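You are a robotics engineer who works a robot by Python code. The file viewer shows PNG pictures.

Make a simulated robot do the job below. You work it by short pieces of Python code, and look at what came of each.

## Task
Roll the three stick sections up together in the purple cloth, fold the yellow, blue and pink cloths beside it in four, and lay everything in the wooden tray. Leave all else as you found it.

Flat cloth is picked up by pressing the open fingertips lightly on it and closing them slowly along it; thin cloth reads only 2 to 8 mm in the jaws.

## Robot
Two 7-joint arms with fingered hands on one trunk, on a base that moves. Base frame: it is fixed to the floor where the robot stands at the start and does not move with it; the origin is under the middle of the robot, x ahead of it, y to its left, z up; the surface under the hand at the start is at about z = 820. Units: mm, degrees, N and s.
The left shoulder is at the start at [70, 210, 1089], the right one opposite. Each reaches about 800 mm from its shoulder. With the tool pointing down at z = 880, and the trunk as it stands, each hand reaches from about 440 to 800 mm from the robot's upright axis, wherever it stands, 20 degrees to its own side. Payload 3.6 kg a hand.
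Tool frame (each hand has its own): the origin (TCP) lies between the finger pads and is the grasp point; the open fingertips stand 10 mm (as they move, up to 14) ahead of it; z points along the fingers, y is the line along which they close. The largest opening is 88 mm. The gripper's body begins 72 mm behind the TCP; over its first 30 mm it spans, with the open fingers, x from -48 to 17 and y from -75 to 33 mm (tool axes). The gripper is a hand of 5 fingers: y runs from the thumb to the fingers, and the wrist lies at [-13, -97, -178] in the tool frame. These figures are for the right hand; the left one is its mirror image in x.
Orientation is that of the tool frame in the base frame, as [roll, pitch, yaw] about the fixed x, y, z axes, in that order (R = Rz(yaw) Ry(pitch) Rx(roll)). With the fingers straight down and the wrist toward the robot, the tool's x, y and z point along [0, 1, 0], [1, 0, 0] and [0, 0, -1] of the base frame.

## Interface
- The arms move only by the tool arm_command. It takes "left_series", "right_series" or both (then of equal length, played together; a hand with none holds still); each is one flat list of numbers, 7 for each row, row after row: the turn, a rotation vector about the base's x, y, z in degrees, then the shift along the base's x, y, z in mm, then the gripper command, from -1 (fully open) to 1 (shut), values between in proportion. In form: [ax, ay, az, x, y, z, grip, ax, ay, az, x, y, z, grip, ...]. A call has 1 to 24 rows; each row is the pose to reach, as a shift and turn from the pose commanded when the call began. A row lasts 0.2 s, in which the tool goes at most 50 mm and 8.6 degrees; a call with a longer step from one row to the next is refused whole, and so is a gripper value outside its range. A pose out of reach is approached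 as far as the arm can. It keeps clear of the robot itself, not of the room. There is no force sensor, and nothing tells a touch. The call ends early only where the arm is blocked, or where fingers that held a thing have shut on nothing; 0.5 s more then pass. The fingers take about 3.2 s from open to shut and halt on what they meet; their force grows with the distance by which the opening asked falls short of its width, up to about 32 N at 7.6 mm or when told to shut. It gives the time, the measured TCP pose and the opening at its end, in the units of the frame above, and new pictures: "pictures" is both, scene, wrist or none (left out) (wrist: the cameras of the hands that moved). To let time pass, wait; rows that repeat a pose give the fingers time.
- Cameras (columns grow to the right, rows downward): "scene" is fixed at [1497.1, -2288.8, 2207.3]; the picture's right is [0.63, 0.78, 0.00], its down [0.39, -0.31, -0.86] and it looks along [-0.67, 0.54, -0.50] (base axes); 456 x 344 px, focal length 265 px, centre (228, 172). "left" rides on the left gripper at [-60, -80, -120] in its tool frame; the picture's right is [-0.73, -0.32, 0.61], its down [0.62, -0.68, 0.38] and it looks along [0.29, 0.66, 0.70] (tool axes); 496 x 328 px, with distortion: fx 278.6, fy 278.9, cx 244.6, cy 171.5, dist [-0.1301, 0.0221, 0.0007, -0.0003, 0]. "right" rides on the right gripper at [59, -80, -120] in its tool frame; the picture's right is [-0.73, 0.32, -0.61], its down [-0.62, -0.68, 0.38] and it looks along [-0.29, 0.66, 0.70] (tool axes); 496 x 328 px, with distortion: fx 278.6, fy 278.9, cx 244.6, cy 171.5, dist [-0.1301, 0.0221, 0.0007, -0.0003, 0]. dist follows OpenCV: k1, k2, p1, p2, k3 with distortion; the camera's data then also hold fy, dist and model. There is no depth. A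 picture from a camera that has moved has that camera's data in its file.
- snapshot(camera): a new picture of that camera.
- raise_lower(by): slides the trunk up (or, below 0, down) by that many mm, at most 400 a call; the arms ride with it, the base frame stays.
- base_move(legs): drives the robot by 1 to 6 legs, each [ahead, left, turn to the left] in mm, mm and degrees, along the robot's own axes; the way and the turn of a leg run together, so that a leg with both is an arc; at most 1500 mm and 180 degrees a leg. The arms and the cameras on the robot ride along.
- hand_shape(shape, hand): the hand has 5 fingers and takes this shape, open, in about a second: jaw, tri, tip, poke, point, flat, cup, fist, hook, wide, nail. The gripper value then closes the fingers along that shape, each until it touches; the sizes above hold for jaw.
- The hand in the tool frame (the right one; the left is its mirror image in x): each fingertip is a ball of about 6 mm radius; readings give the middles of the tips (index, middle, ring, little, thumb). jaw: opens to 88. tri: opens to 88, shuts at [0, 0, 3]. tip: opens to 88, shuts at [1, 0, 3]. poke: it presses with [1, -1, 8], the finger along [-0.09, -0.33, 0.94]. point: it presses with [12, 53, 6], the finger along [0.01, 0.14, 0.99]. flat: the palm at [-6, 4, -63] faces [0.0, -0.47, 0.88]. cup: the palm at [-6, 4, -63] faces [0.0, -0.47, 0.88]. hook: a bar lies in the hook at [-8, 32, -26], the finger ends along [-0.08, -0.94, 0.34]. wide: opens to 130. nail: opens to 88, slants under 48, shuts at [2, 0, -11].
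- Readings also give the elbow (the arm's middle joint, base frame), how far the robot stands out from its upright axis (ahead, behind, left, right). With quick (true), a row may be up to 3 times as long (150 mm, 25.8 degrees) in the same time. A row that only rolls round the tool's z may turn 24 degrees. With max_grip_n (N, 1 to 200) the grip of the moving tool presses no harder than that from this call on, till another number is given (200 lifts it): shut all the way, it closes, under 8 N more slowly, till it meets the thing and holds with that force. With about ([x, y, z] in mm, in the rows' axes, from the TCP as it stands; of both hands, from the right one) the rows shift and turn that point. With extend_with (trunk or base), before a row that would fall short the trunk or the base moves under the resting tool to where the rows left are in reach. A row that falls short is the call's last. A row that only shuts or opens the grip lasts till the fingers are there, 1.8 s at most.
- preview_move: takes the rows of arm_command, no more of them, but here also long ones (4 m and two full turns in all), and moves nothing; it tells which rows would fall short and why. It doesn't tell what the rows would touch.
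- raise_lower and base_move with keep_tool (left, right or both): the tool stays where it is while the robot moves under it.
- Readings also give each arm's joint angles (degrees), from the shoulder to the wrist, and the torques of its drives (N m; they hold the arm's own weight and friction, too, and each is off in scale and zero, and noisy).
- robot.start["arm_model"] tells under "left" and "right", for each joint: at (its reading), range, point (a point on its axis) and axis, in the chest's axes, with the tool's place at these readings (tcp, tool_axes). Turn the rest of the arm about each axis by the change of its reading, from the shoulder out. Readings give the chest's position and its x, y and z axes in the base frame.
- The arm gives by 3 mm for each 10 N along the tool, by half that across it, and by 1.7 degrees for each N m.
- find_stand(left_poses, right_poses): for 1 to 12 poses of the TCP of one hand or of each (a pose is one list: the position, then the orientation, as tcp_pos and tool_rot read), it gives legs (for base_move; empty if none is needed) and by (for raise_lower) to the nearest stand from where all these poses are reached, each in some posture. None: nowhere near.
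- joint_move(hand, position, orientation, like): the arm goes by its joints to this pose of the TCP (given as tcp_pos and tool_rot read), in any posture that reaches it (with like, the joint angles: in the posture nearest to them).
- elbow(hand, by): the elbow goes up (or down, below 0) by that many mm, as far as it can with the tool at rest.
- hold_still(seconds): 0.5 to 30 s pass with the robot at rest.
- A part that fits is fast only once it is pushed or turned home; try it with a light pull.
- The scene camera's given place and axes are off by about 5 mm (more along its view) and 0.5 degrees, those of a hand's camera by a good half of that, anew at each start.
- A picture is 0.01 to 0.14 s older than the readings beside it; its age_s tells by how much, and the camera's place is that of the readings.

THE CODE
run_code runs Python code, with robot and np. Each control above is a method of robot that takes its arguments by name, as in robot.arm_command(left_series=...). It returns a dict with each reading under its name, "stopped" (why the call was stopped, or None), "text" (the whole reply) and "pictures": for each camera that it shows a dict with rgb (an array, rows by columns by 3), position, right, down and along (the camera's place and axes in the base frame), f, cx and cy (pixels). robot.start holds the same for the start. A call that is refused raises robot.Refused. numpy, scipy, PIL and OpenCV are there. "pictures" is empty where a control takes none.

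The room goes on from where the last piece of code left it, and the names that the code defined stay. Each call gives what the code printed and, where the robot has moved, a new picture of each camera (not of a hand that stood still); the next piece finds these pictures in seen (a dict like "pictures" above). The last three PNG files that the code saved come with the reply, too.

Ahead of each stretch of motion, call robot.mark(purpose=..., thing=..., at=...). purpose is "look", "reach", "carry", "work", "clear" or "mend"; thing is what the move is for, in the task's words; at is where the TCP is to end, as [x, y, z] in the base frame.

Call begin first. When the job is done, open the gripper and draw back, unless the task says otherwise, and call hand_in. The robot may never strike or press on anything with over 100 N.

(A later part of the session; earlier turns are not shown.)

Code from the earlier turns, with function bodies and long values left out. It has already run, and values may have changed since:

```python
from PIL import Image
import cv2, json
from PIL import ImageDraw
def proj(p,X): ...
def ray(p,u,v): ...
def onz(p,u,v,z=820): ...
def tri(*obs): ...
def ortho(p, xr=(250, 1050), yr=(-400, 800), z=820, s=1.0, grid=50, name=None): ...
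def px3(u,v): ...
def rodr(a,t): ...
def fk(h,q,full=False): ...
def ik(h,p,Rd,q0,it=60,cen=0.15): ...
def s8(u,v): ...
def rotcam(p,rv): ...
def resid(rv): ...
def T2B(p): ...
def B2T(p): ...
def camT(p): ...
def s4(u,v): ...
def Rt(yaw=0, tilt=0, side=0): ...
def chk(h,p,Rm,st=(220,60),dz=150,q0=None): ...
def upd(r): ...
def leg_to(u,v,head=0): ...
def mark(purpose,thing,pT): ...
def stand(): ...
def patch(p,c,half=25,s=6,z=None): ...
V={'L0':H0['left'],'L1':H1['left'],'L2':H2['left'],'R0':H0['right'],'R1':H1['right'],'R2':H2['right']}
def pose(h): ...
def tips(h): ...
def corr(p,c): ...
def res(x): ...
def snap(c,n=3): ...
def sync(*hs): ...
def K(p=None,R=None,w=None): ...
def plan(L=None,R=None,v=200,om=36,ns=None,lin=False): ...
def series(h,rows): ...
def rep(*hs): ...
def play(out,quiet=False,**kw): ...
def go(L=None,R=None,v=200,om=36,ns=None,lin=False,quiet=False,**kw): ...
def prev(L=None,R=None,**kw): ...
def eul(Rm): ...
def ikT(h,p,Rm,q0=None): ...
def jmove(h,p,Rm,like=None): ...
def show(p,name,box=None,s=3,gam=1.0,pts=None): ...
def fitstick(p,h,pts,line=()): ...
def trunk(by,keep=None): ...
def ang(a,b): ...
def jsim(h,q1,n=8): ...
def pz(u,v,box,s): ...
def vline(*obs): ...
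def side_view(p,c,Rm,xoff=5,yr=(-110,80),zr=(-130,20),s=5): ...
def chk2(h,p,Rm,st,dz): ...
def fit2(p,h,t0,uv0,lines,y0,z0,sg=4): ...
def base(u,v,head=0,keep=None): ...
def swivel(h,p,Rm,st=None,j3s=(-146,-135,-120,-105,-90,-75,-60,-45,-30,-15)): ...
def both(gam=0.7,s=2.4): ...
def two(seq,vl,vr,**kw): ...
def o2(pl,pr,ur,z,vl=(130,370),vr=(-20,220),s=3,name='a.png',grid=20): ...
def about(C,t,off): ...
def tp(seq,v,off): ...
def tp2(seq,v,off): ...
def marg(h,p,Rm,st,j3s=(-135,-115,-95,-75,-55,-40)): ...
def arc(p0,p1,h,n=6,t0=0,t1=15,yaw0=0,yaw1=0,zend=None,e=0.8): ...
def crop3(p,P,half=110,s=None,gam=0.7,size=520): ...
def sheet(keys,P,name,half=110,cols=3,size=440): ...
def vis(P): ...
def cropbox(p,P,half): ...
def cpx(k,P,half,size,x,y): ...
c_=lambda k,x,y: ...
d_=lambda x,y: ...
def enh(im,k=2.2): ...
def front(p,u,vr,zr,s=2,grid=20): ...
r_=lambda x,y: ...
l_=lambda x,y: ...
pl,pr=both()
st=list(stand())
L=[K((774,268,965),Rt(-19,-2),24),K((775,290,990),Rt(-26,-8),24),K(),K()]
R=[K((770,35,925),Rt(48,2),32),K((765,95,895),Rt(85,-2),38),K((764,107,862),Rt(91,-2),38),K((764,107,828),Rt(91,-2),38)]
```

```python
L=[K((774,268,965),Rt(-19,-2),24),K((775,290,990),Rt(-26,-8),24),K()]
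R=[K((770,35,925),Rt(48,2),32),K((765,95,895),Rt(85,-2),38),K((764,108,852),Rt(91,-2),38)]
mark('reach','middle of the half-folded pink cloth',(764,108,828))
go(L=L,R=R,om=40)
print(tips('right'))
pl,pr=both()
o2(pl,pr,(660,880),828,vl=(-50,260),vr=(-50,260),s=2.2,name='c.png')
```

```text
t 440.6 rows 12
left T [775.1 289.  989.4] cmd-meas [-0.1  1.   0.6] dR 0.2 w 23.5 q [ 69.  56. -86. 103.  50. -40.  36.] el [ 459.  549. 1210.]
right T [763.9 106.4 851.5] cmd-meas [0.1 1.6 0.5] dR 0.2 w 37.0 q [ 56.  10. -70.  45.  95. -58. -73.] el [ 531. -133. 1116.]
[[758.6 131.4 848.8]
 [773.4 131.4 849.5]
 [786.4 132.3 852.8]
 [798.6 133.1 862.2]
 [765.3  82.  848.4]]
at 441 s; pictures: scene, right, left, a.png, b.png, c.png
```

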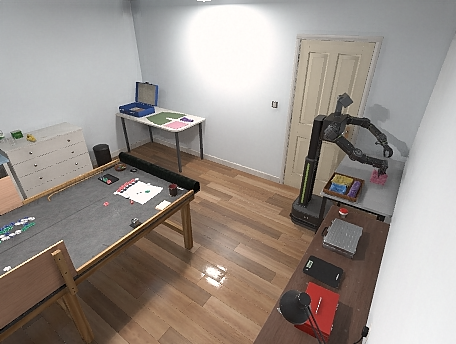

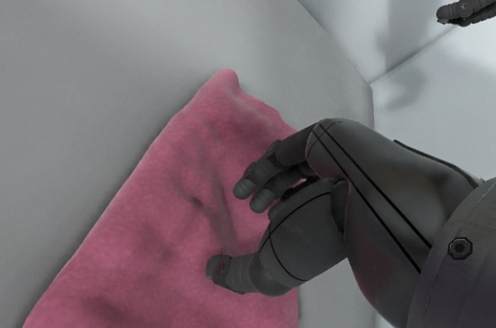

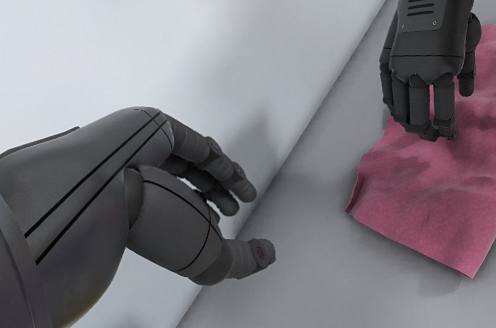

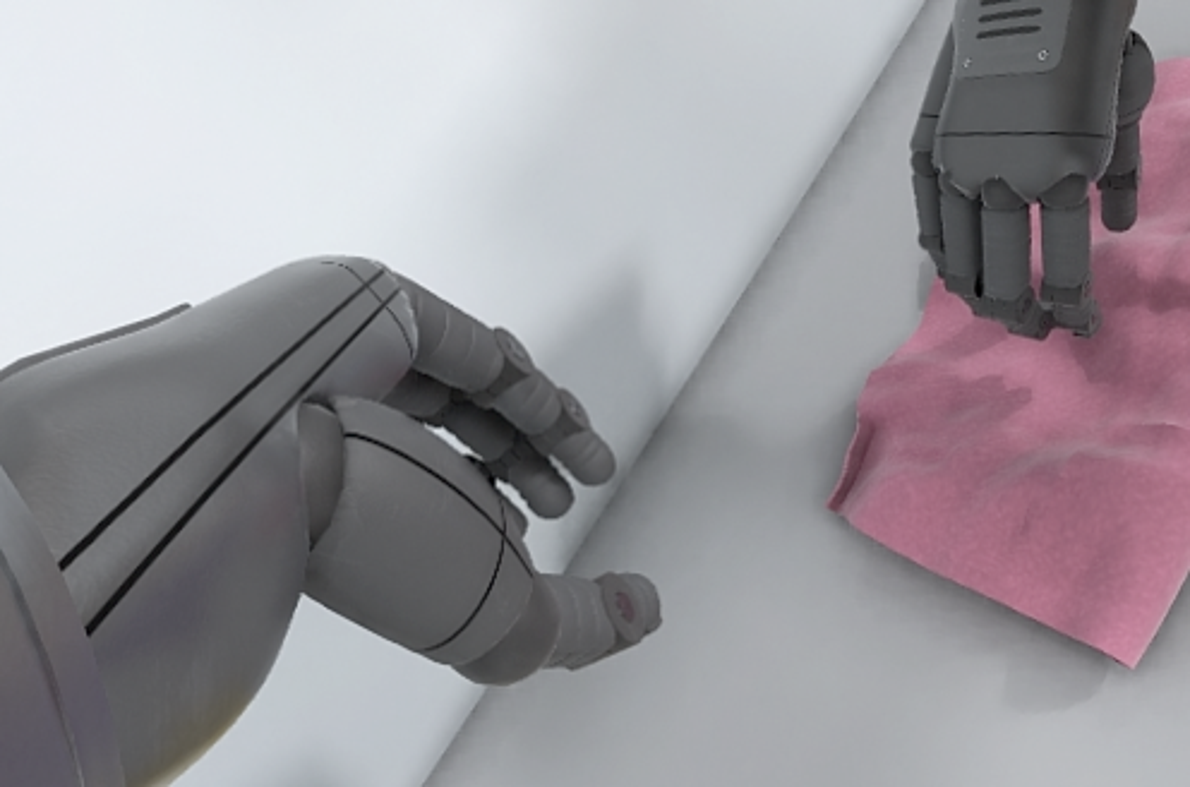

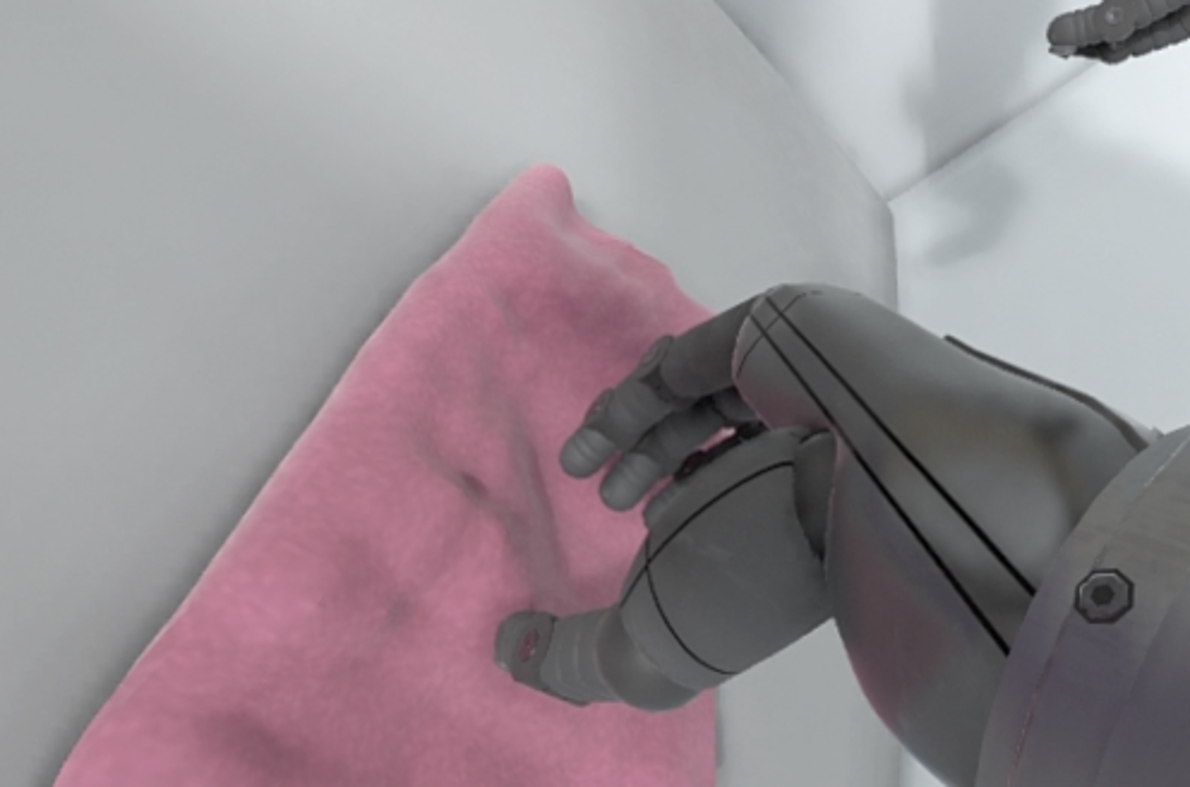

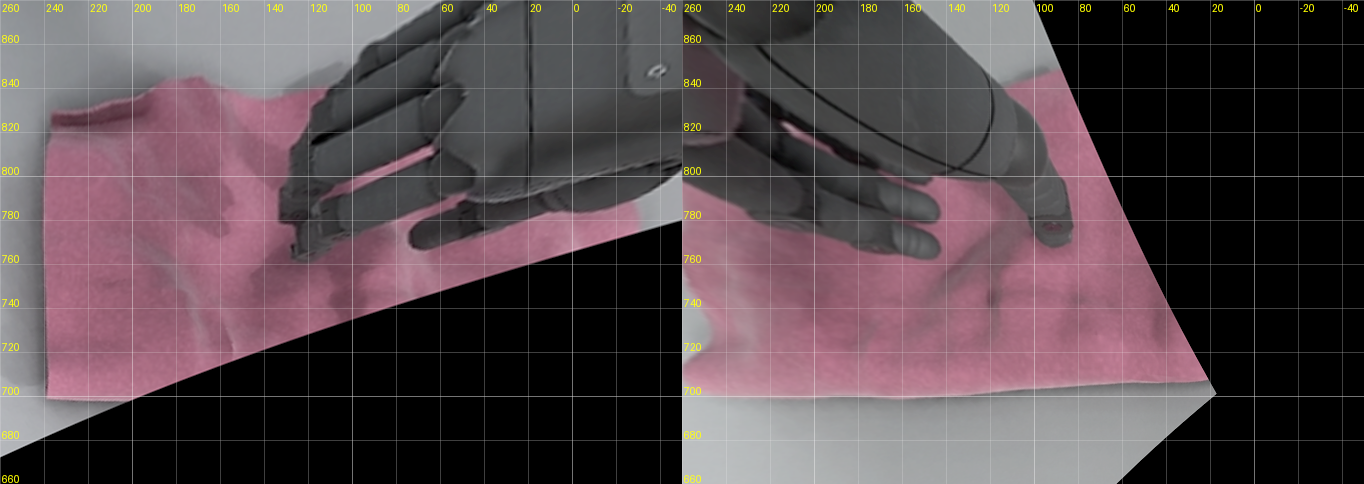

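```python
go(R=[K((763,107.5,828.3),Rt(91,-2),38)],v=60)
print(tips('right'))
go(R=[K((763,107.5,828.3),Rt(91,-8),0)],ns=[11],lin=True,max_grip_n=14)
print(tips('right'))
pl,pr=both()
```

```text
t 441.5 rows 2
right T [763.5 106.2 831.3] cmd-meas [-0.5  1.3 -3. ] dR 0.2 w 38.1 q [ 55.   6. -69.  38.  96. -58. -78.] el [ 529. -114. 1111.]
[[758.2 131.2 828.5]
 [773.  131.2 829.3]
 [786.  132.1 832.6]
 [798.2 133.  842. ]
 [764.8  80.4 828.1]]
t 444.3 rows 11
right T [763.7 106.4 830.2] cmd-meas [-0.7  1.1 -1.9] dR 0.1 w 9.2 q [ 53.   7. -64.  36. 100. -59. -86.] el [ 524. -117. 1104.]
[[758.5 115.2 828.8]
 [772.6 116.2 828.7]
 [787.7 114.5 829.9]
 [800.3 112.4 840.4]
 [762.9 102.4 829.4]]
at 444 s; pictures: scene, right, a.png, b.png
```

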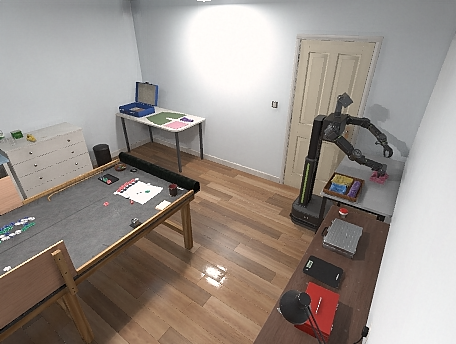

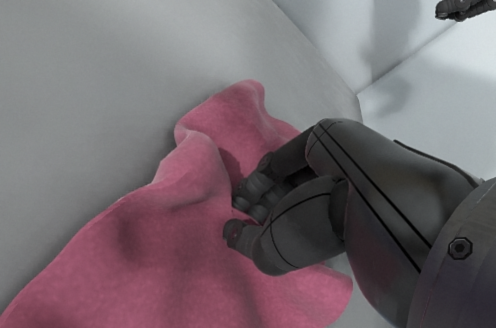

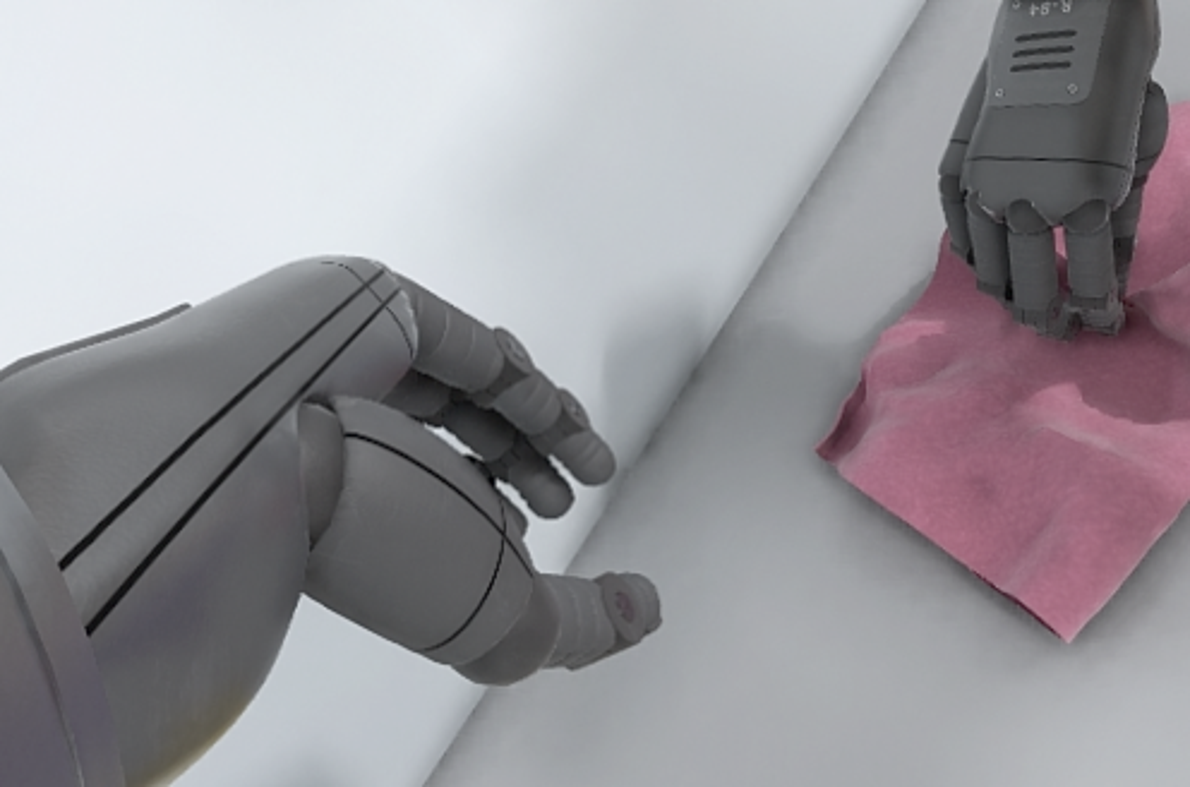

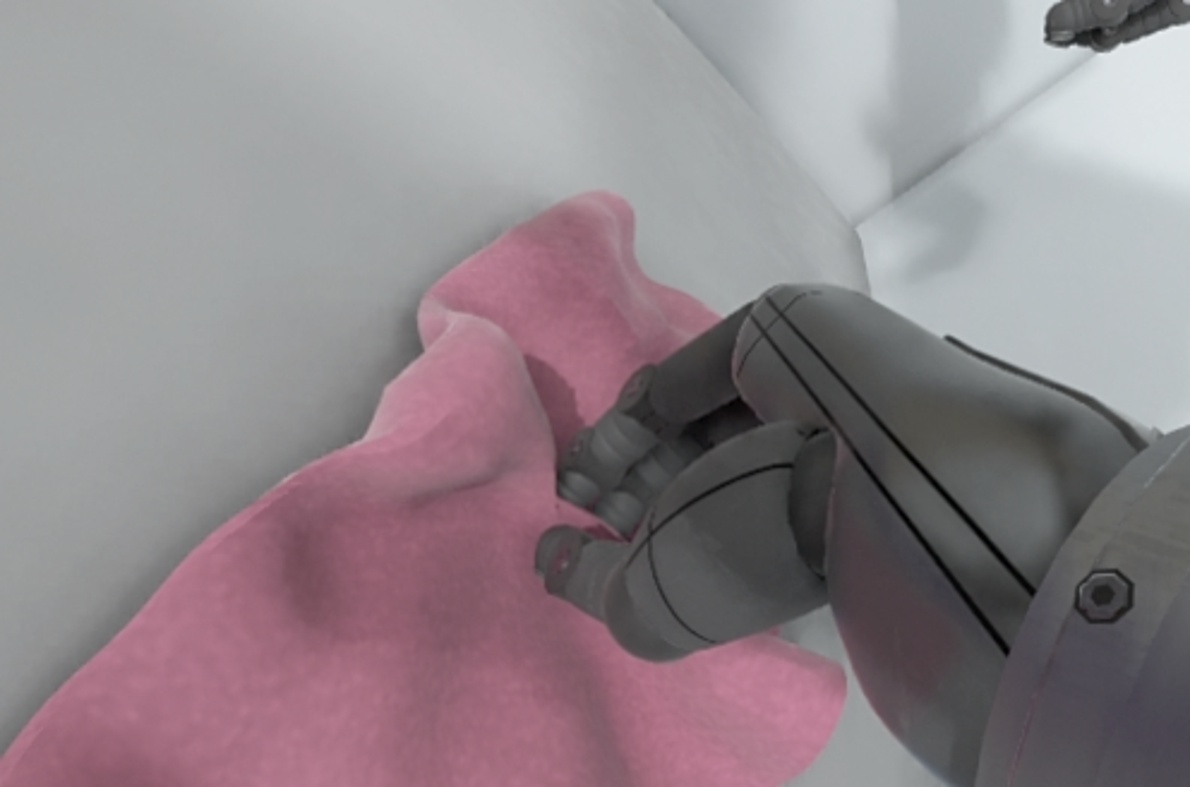

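```python
mark('work','fold the pink cloth in four',(755,105,1010))
go(R=[K((763,107,850),Rt(91,-8)),K((762,107,895),Rt(91,-8))],v=[50,80])
pl,pr=both()
```

```text
t 446.3 rows 6
right T [762.3 105.1 894.7] cmd-meas [-0.3  1.9  0.3] dR 0.0 w 7.0 q [ 56.  16. -68.  56.  99. -59. -70.] el [ 528. -164. 1120.]
at 446 s; pictures: scene, right, a.png, b.png
```

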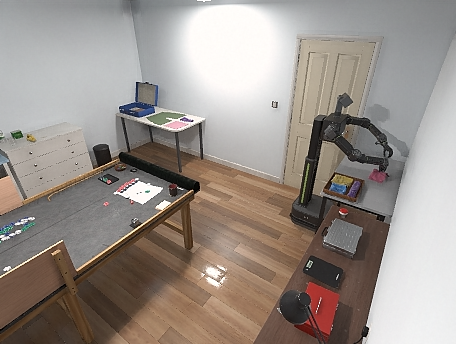

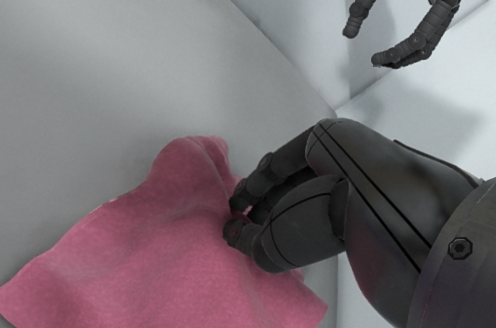

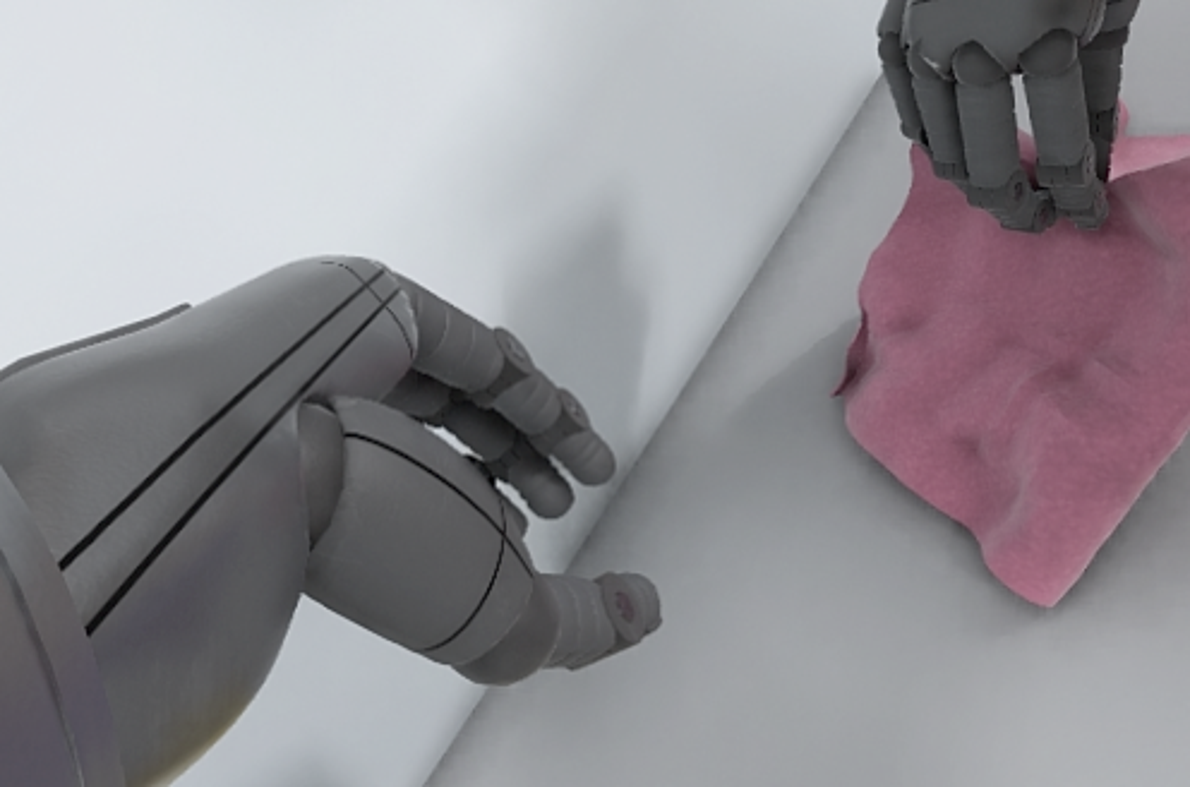

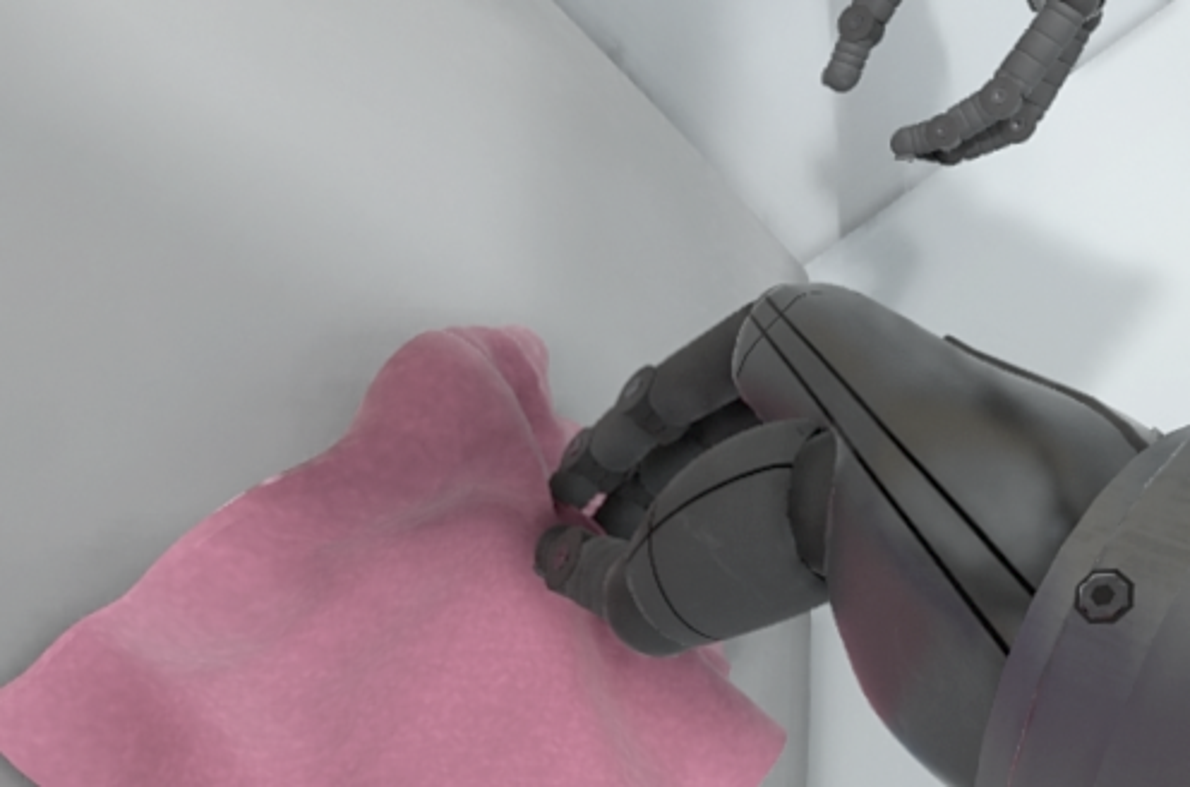

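```python
go(R=[K((760,106,945),Rt(91,-8)),K((752,102,1000),Rt(91,-8))],v=[85,100])
pl,pr=both()
ps=snap('scene');im=Image.fromarray(ps['rgb']).crop((315,130,415,210)).resize((1000,800),Image.BICUBIC);im.save('c.png')
```

```text
t 448.0 rows 6
right T [ 752.7   99.7 1000. ] cmd-meas [-0.7  2.3  0. ] dR 0.1 w 7.0 q [ 64.  24. -67.  74.  99. -64. -54.] el [ 537. -207. 1159.]
at 450 s; pictures: scene, right, a.png, b.png, c.png
```

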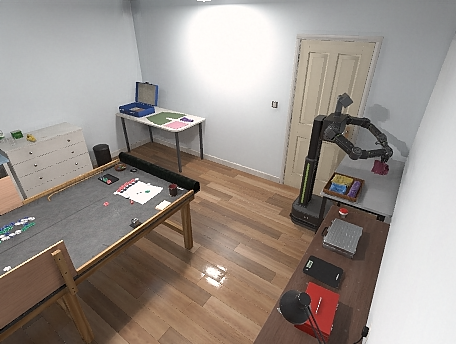

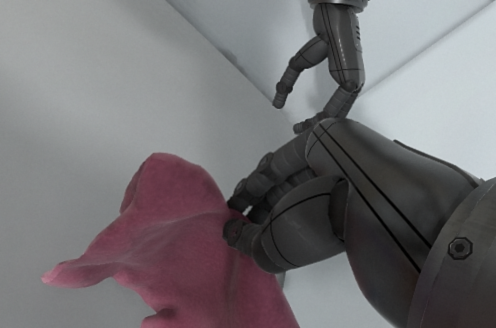

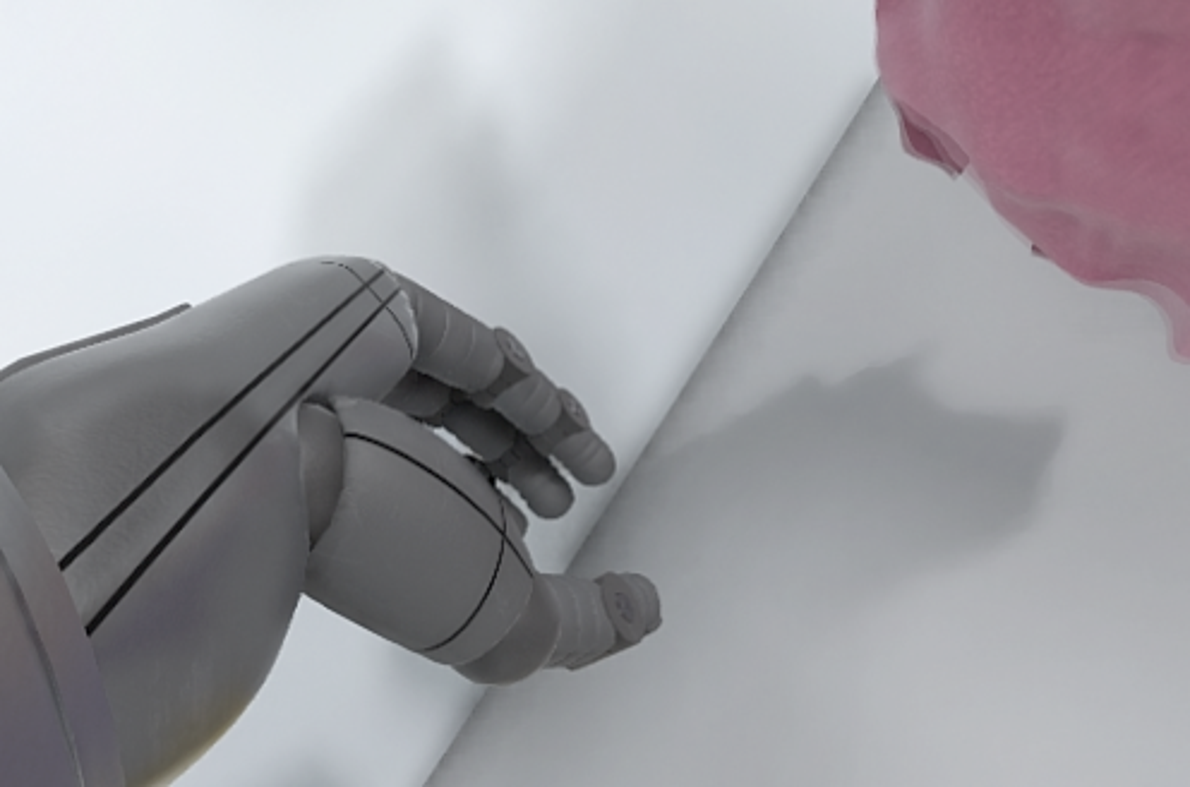

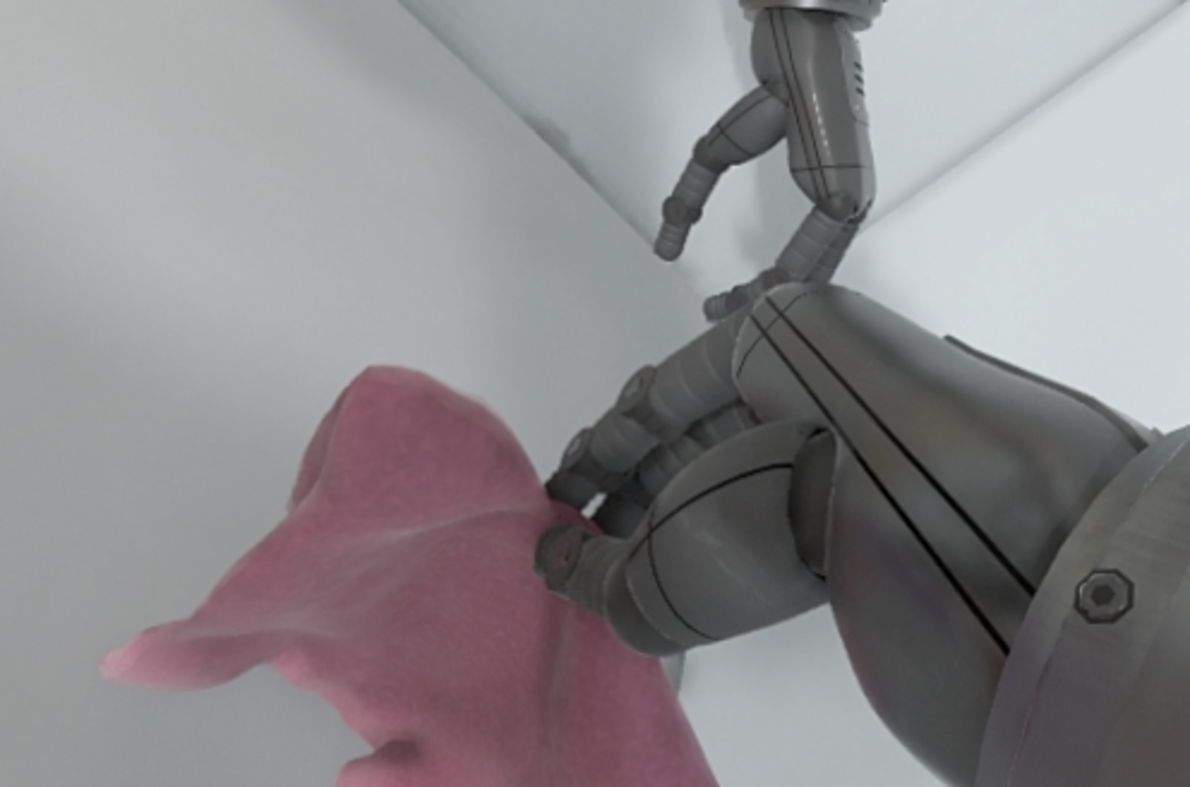

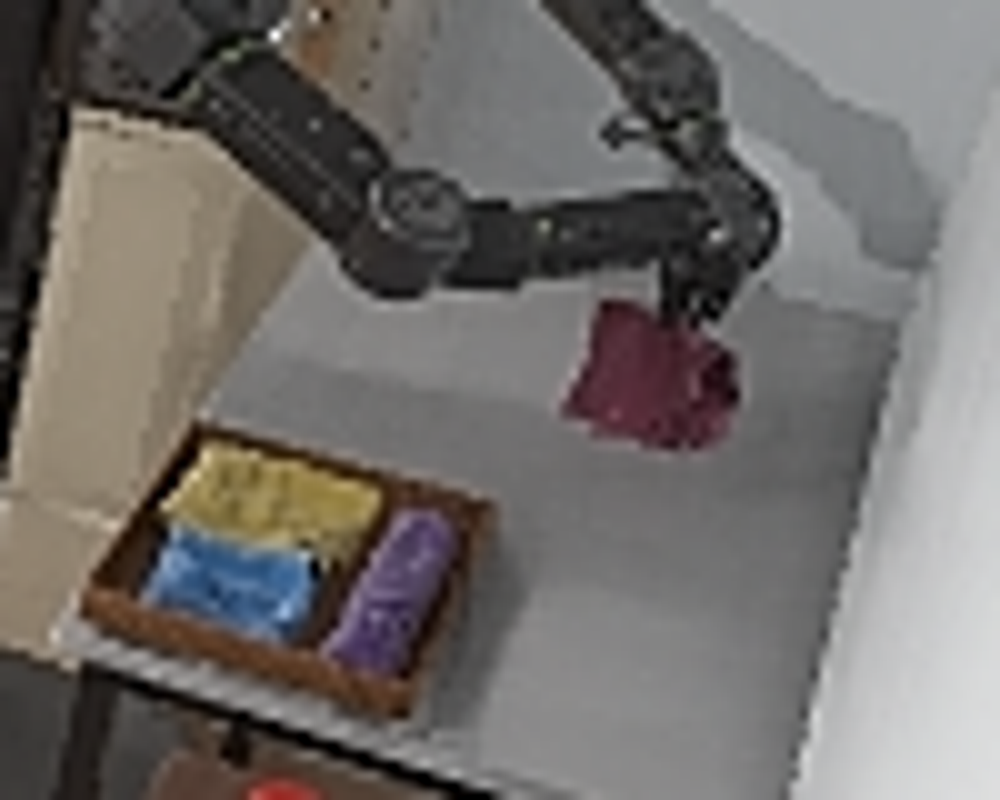

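```python
def simcam(h,p0,pT,Rm):
    pc,Rc=pose(h);D=Rm@Rc.T;q=dict(p0)
    q['position']=np.array(pT)+D@(np.array(p0['position'])-pc)
    for k in('right','down','along'):q[k]=D@np.array(p0[k])
    return q
T_=np.array([(490,-20,965),(490,-20,840),(490,-90,865),(490,-240,880),(420,-90,865),(560,-90,865)],float)
s_=stand()
for p in [(520,250,980),(480,260,980),(560,230,960),(600,250,990)]:
  for yaw,t in [(-50,-20),(-65,-20),(-80,-15),(-80,-30),(-65,-35)]:
    q=simcam('left',pl,p,Rt(yaw,t))
    print(p,yaw,t,marg('left',p,Rt(yaw,t),s_),np.round(q['position']),proj(q,T_).round().astype(int).tolist())
print([ (round(q[2]),round(m),np.round(el)) for q,m,el in swivel('left',(520,250,980),Rt(-65,-20),np.array(s_,float),(-115,-95,-75))])
```

```text
(520, 250, 980) -50 -20 0/0/0/0/0/0 [ 400.  299. 1062.] [[378, -9], [427, 80], [421, 34], [418, -20], [479, 8], [373, 55]]
(520, 250, 980) -65 -20 7/7/7/7/7/7 [ 417.  328. 1062.] [[322, 25], [374, 99], [361, 62], [350, 20], [406, 35], [322, 85]]
(520, 250, 980) -80 -15 12/12/12/12/12/12 [ 442.  345. 1072.] [[265, 46], [318, 109], [300, 78], [282, 44], [336, 51], [268, 104]]
(520, 250, 980) -80 -30 -10/x/x/17/18/18 [ 438.  365. 1041.] [[299, 85], [352, 149], [336, 120], [322, 90], [372, 93], [303, 144]]
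(520, 250, 980) -65 -35 -16/x/x/x/x/x [ 410.  344. 1030.] [[353, 64], [409, 138], [397, 104], [389, 67], [442, 76], [358, 127]]
(480, 260, 980) -50 -20 -4/-4/-4/-4/-4/-4 [ 360.  309. 1062.] [[346, 7], [396, 86], [393, 43], [395, -10], [444, 20], [350, 62]]
(480, 260, 980) -65 -20 1/1/1/1/1/1 [ 377.  338. 1062.] [[296, 41], [348, 108], [338, 73], [332, 31], [378, 48], [303, 94]]
(480, 260, 980) -80 -15 6/6/6/6/6/6 [ 402.  355. 1072.] [[242, 64], [296, 121], [280, 91], [267, 55], [314, 64], [250, 115]]
(480, 260, 980) -80 -30 0/4/x/x/12/13 [ 398.  375. 1041.] [[277, 101], [329, 160], [316, 132], [307, 101], [350, 107], [286, 154]]
(480, 260, 980) -65 -35 x/x/x/x/-20/x [ 370.  354. 1030.] [[329, 81], [382, 148], [374, 115], [371, 78], [414, 90], [339, 136]]
(560, 230, 960) -50 -20 8/8/8/8/8/8 [ 440.  279. 1042.] [[406, -44], [458, 65], [447, 14], [439, -42], [520, -19], [391, 39]]
(560, 230, 960) -65 -20 12/15/15/15/15/15 [ 457.  308. 1042.] [[343, -7], [398, 81], [381, 42], [365, 1], [432, 11], [337, 69]]
(560, 230, 960) -80 -15 12/20/20/20/20/20 [ 482.  325. 1052.] [[282, 15], [338, 89], [316, 58], [294, 25], [356, 27], [280, 86]]
(560, 230, 960) -80 -30 x/x/10/23/26/26 [ 478.  345. 1021.] [[314, 55], [371, 128], [351, 99], [333, 73], [391, 70], [315, 127]]
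(560, 230, 960) -65 -35 -3/-16/x/x/x/20 [ 450.  324. 1010.] [[371, 32], [432, 118], [415, 82], [402, 48], [466, 51], [371, 110]]
(600, 250, 990) -50 -20 12/12/12/12/12/12 [ 480.  299. 1072.] [[467, -48], [505, 62], [491, 11], [475, -44], [-999, -999], [431, 37]]
(600, 250, 990) -65 -20 12/19/19/19/19/19 [ 497.  328. 1072.] [[390, -12], [436, 75], [415, 37], [392, -2], [467, 8], [370, 63]]
(600, 250, 990) -80 -15 12/26/26/26/26/26 [ 522.  345. 1082.] [[321, 9], [368, 81], [345, 51], [317, 21], [383, 22], [309, 79]]
(600, 250, 990) -80 -30 x/x/10/21/31/31 [ 518.  365. 1051.] [[353, 50], [404, 121], [381, 94], [356, 69], [419, 66], [344, 121]]
(600, 250, 990) -65 -35 x/x/x/x/x/24 [ 490.  344. 1040.] [[418, 27], [473, 113], [452, 78], [431, 45], [505, 47], [406, 105]]
[(-115, 7, array([ 326.,  610., 1250.])), (-95, 7, array([ 319.,  610., 1241.])), (-75, 7, array([ 312.,  610., 1233.]))]
at 450 s; pictures: none, as the robot has not moved
```

```python
pL=(590,195,975);RL=Rt(-62,-16)
print([ (round(q[2]),round(m),np.round(el)) for q,m,el in swivel('left',pL,RL,np.array(s_,float),(-115,-95,-75))])
q=simcam('left',pl,pL,RL);print(proj(q,T_).round().astype(int).tolist())
L=[K((690,248,985),Rt(-42,-12),24),K(pL,RL,24)]
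R=[K((630,48,992),Rt(91,-8)),K((494,-22,968),Rt(91,-8))]
prev(L=L,R=R,v=130)
prev(L=L+[K(),K(),K()],R=R+[K((490,-110,950),Rt(91,-10)),K((488,-185,912),Rt(91,-13)),K((488,-240,884),Rt(91,-15))],v=130)
```

```text
[(-115, 15, array([ 427.,  570., 1241.])), (-95, 15, array([ 407.,  575., 1207.])), (-75, 15, array([ 387.,  573., 1175.]))]
[[389, -20], [437, 82], [417, 34], [393, -17], [478, 2], [364, 62]]
12 rows: every row is in reach
23 rows: every row is in reach
at 450 s; pictures: scene
```

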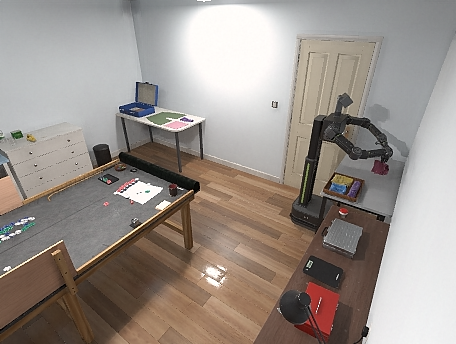

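```python
pL=(590,195,968);RL=Rt(-70,-18)
L=[K((690,248,982),Rt(-46,-13),24),K(pL,RL,24)]
R=[K((630,48,992),Rt(91,-8)),K((492,-22,970),Rt(91,-8))]
prev(L=L,R=R,v=125)
mark('carry','folded pink cloth to the wooden tray',(488,-240,884))
go(L=L,R=R,v=125)
pl,pr=both()
ps=snap('scene');im=Image.fromarray(ps['rgb']).crop((315,130,415,210)).resize((1000,800),Image.BICUBIC);im.save('c.png')
```

```text
13 rows: every row is in reach
t 453.8 rows 13
left T [590.4 193.1 967.9] cmd-meas [-0.4  1.9  0.1] dR 0.2 w 23.5 q [  72.   64. -106.  126.   68.  -15.   -6.] el [ 426.  575. 1222.]
right T [492.1 -24.6 969.7] cmd-meas [-0.1  2.6  0.3] dR 0.1 w 7.0 q [ 40.  72. -70. 136.  88. -43. -42.] el [ 355. -390. 1192.]
at 455 s; pictures: scene, right, left, a.png, b.png, c.png
```

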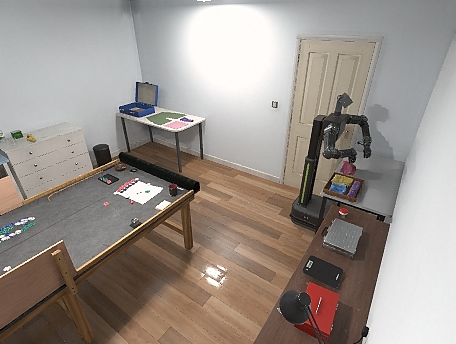

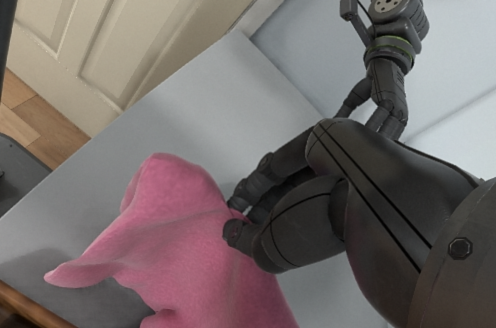

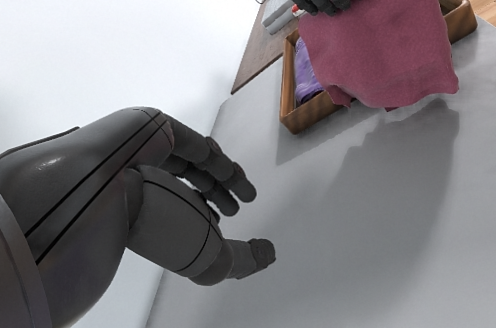

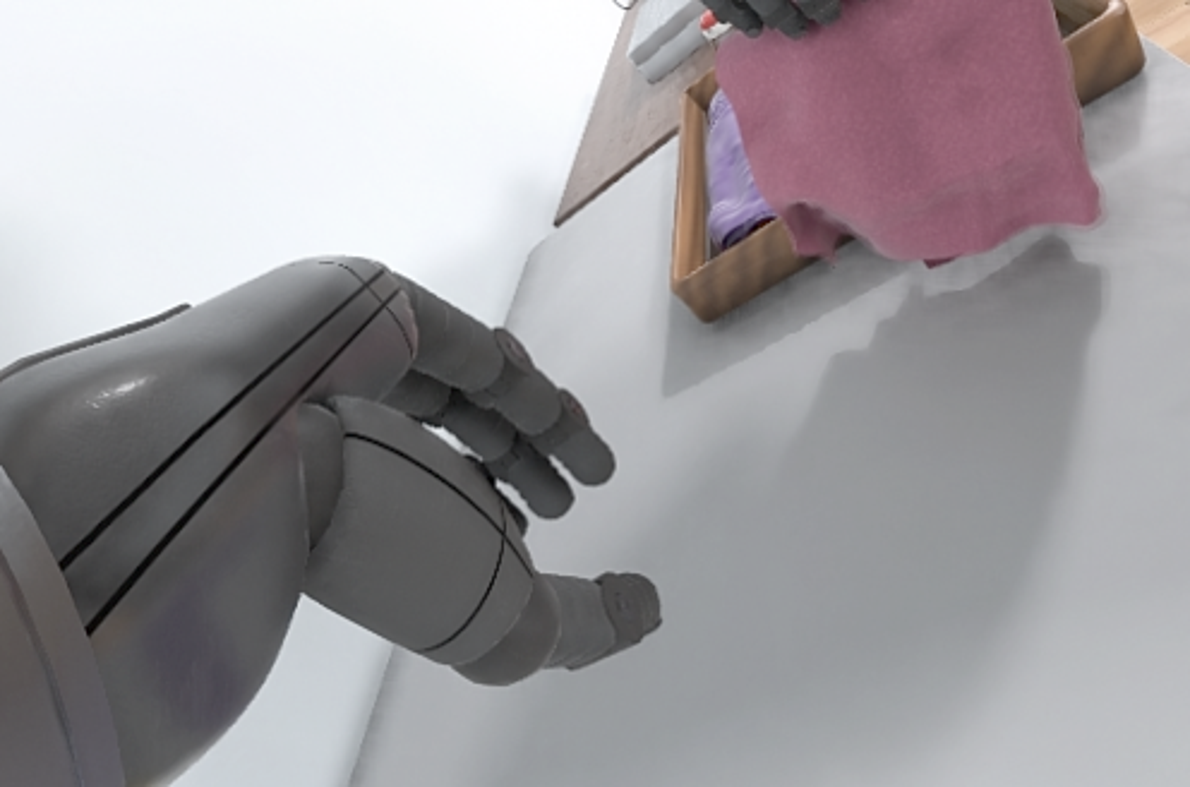

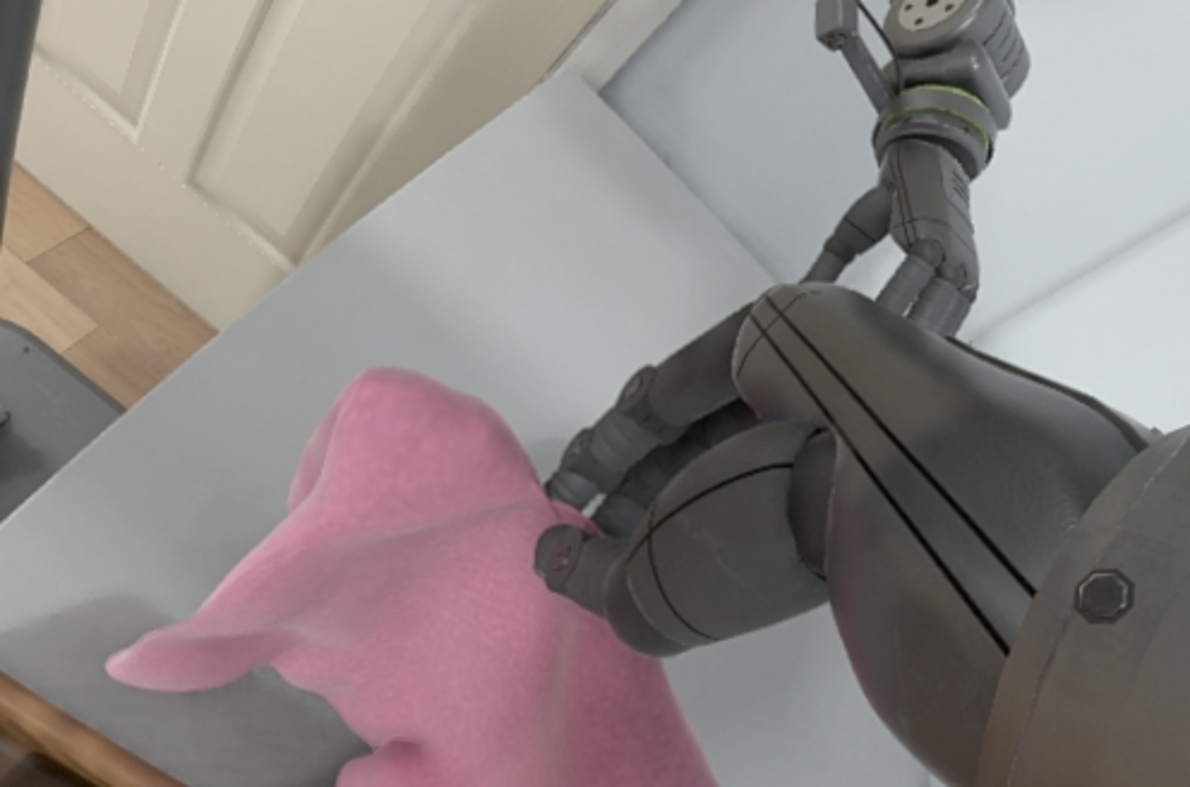

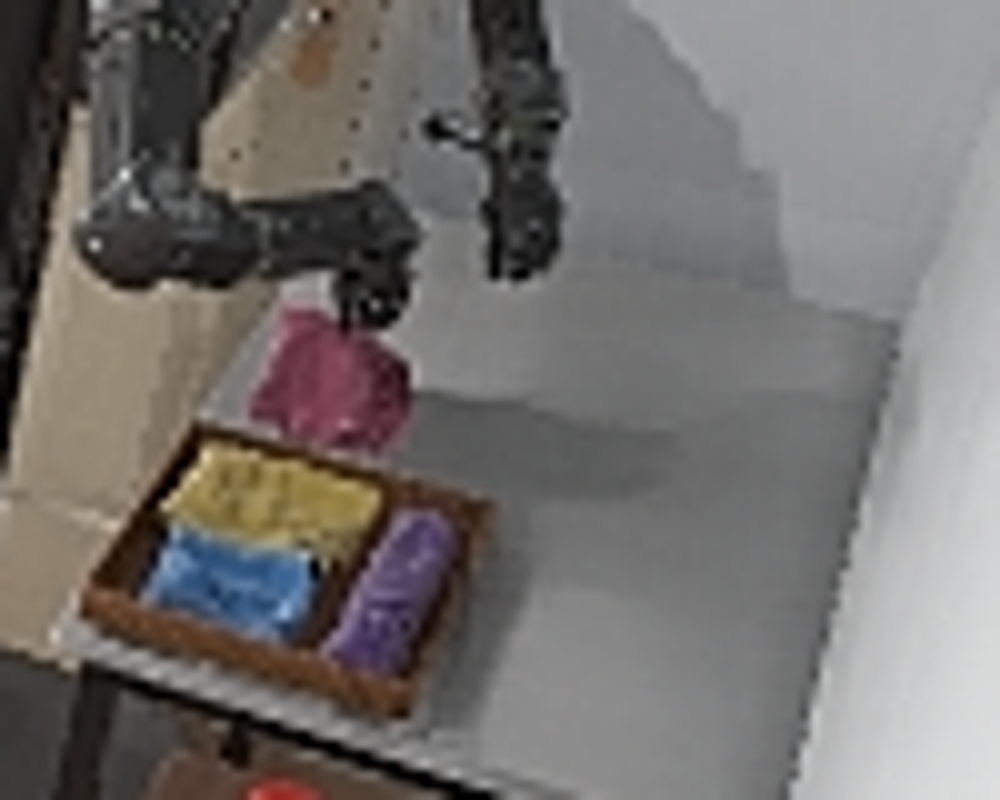

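```python
def ray(p,px):
    a=onz(p,px,0) ;return a
try:
    print(tri(pr,(45,278),ps,(340.2,171.2)))
except Exception as e: print(e)
def side(p,v,ur,zr,s=3,grid=20):
    us=np.arange(ur[1],ur[0],-1/s);zs=np.arange(zr[1],zr[0],-1/s);U,Z=np.meshgrid(us,zs)
    uv=proj(p,np.stack([U,np.full_like(U,v),Z],-1)).astype(np.float32)
    o=cv2.remap(np.ascontiguousarray(p['rgb']),uv[...,0],uv[...,1],cv2.INTER_CUBIC);im=Image.fromarray((255*(o/255.)**0.7).astype(np.uint8));d=ImageDraw.Draw(im,'RGBA')
    for z in range(int(np.ceil(zr[0]/grid))*grid,zr[1]+1,grid): r=(zr[1]-z)*s;d.line([(0,r),(im.width,r)],fill=(255,255,255,50));d.text((2,r-11),str(z),fill=(255,255,0,255))
    for u in range(int(np.ceil(ur[0]/grid))*grid,ur[1]+1,grid): c=(ur[1]-u)*s;d.line([(c,0),(c,im.height)],fill=(255,255,255,50));d.text((c+2,2),str(u),fill=(255,255,0,255))
    return np.array(im)
Image.fromarray(np.hstack([side(pl,-12,(380,620),(800,1000)),side(ps,-50,(380,620),(800,1000))])).save('a.png')
```

```text
too many values to unpack (expected 3)
at 455 s; pictures: a.png
```

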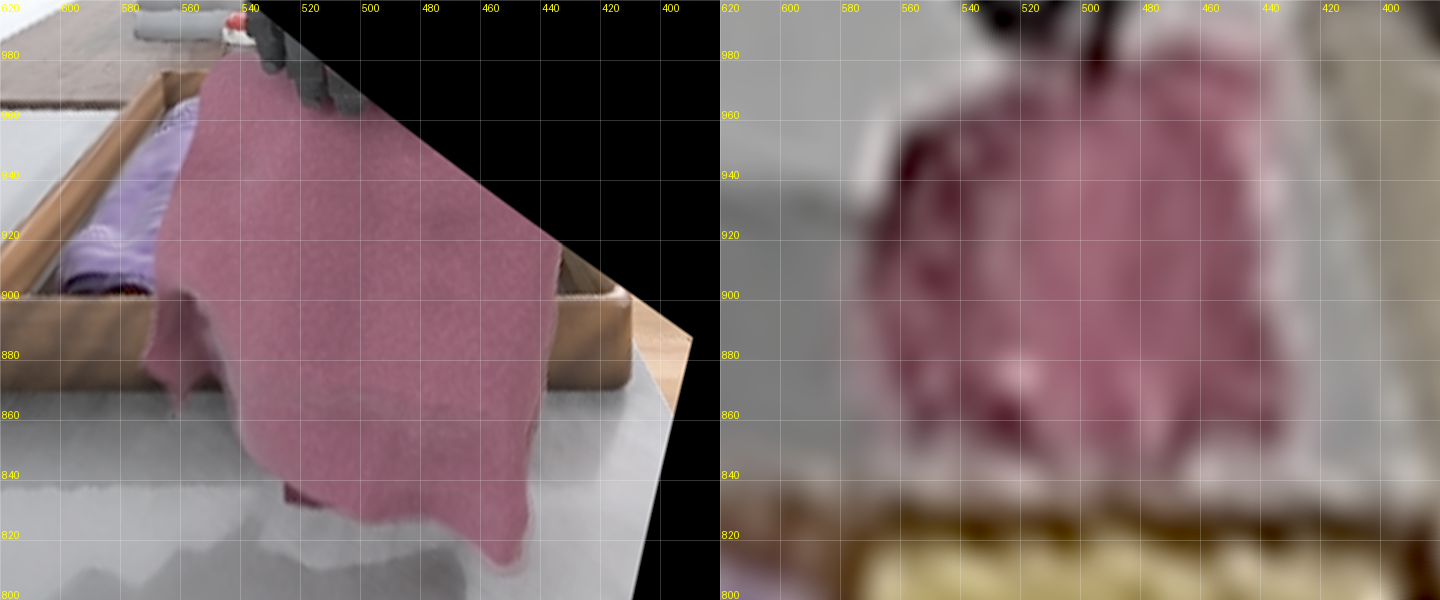

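```python
def ray(p,u,v):
    fx=p['f'];fy=p.get('fy',fx)
    if p.get('dist') is not None:
        x,y=cv2.undistortPointsIter(np.array([[[u,v]]],float),np.array([[fx,0,p['cx']],[0,fy,p['cy']],[0,0,1.]]),np.array(p['dist'],float),None,None,(cv2.TERM_CRITERIA_COUNT,50,0))[0,0] if hasattr(cv2,'undistortPointsIter') else cv2.undistortPoints(np.array([[[u,v]]],float),np.array([[fx,0,p['cx']],[0,fy,p['cy']],[0,0,1.]]),np.array(p['dist'],float))[0,0]
    else: x,y=(u-p['cx'])/fx,(v-p['cy'])/fy
    d=x*np.array(p['right'])+y*np.array(p['down'])+np.array(p['along']);return d/np.linalg.norm(d)
for p in(pr,ps): print(proj(p,np.array(p['position'])+300*ray(p,45,278)))
print(tri((pr,45,278),(ps,340.2,171.2)))
for z in(840,850,860,870,880): print(z,onz(pr,45,278,z).round(),onz(pr,141,325,z).round(),onz(pl,457,92,z).round(),onz(pl,347,108,z).round(),onz(pl,388,111,z).round())
```

```text
[ 45. 278.]
[ 45. 278.]
(array([435.8, -69.4, 864.6]), [5.872331512202496, 5.872331512202563])
840 [430. -65. 840.] [511. -57. 840.] [455.  23. 840.] [569. -50. 840.] [523.  -2. 840.]
850 [430. -67. 850.] [507. -60. 850.] [457.  35. 850.] [565. -35. 850.] [521.  11. 850.]
860 [430. -69. 860.] [504. -62. 860.] [459.  47. 860.] [562. -20. 860.] [520.  24. 860.]
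870 [430. -72. 870.] [501. -65. 870.] [461.  58. 870.] [559.  -4. 870.] [519.  37. 870.]
880 [430. -74. 880.] [498. -68. 880.] [463.  70. 880.] [555.  11. 880.] [518.  50. 880.]
at 455 s; pictures: none, as the robot has not moved
```

```python
R=[K((492,-29,952),Rt(91,-13)),K((491,-75,945),Rt(91,-14)),K((490,-130,936),Rt(91,-15))]
prev(R=R,v=[50,80,80])
go(R=R,v=[50,80,80])
pl,pr=both()
ps=snap('scene');im=Image.fromarray(ps['rgb']).crop((315,130,415,210)).resize((1000,800),Image.BICUBIC);im.save('c.png')
```

```text
9 rows: every row is in reach
t 457.0 rows 9
right T [ 489.5 -132.3  935.1] cmd-meas [0.5 2.3 0.9] dR 0.3 w 7.0 q [ 28.  86. -67. 121. 130. -41. -95.] el [ 301. -411. 1242.]
at 457 s; pictures: scene, right, a.png, b.png, c.png
```

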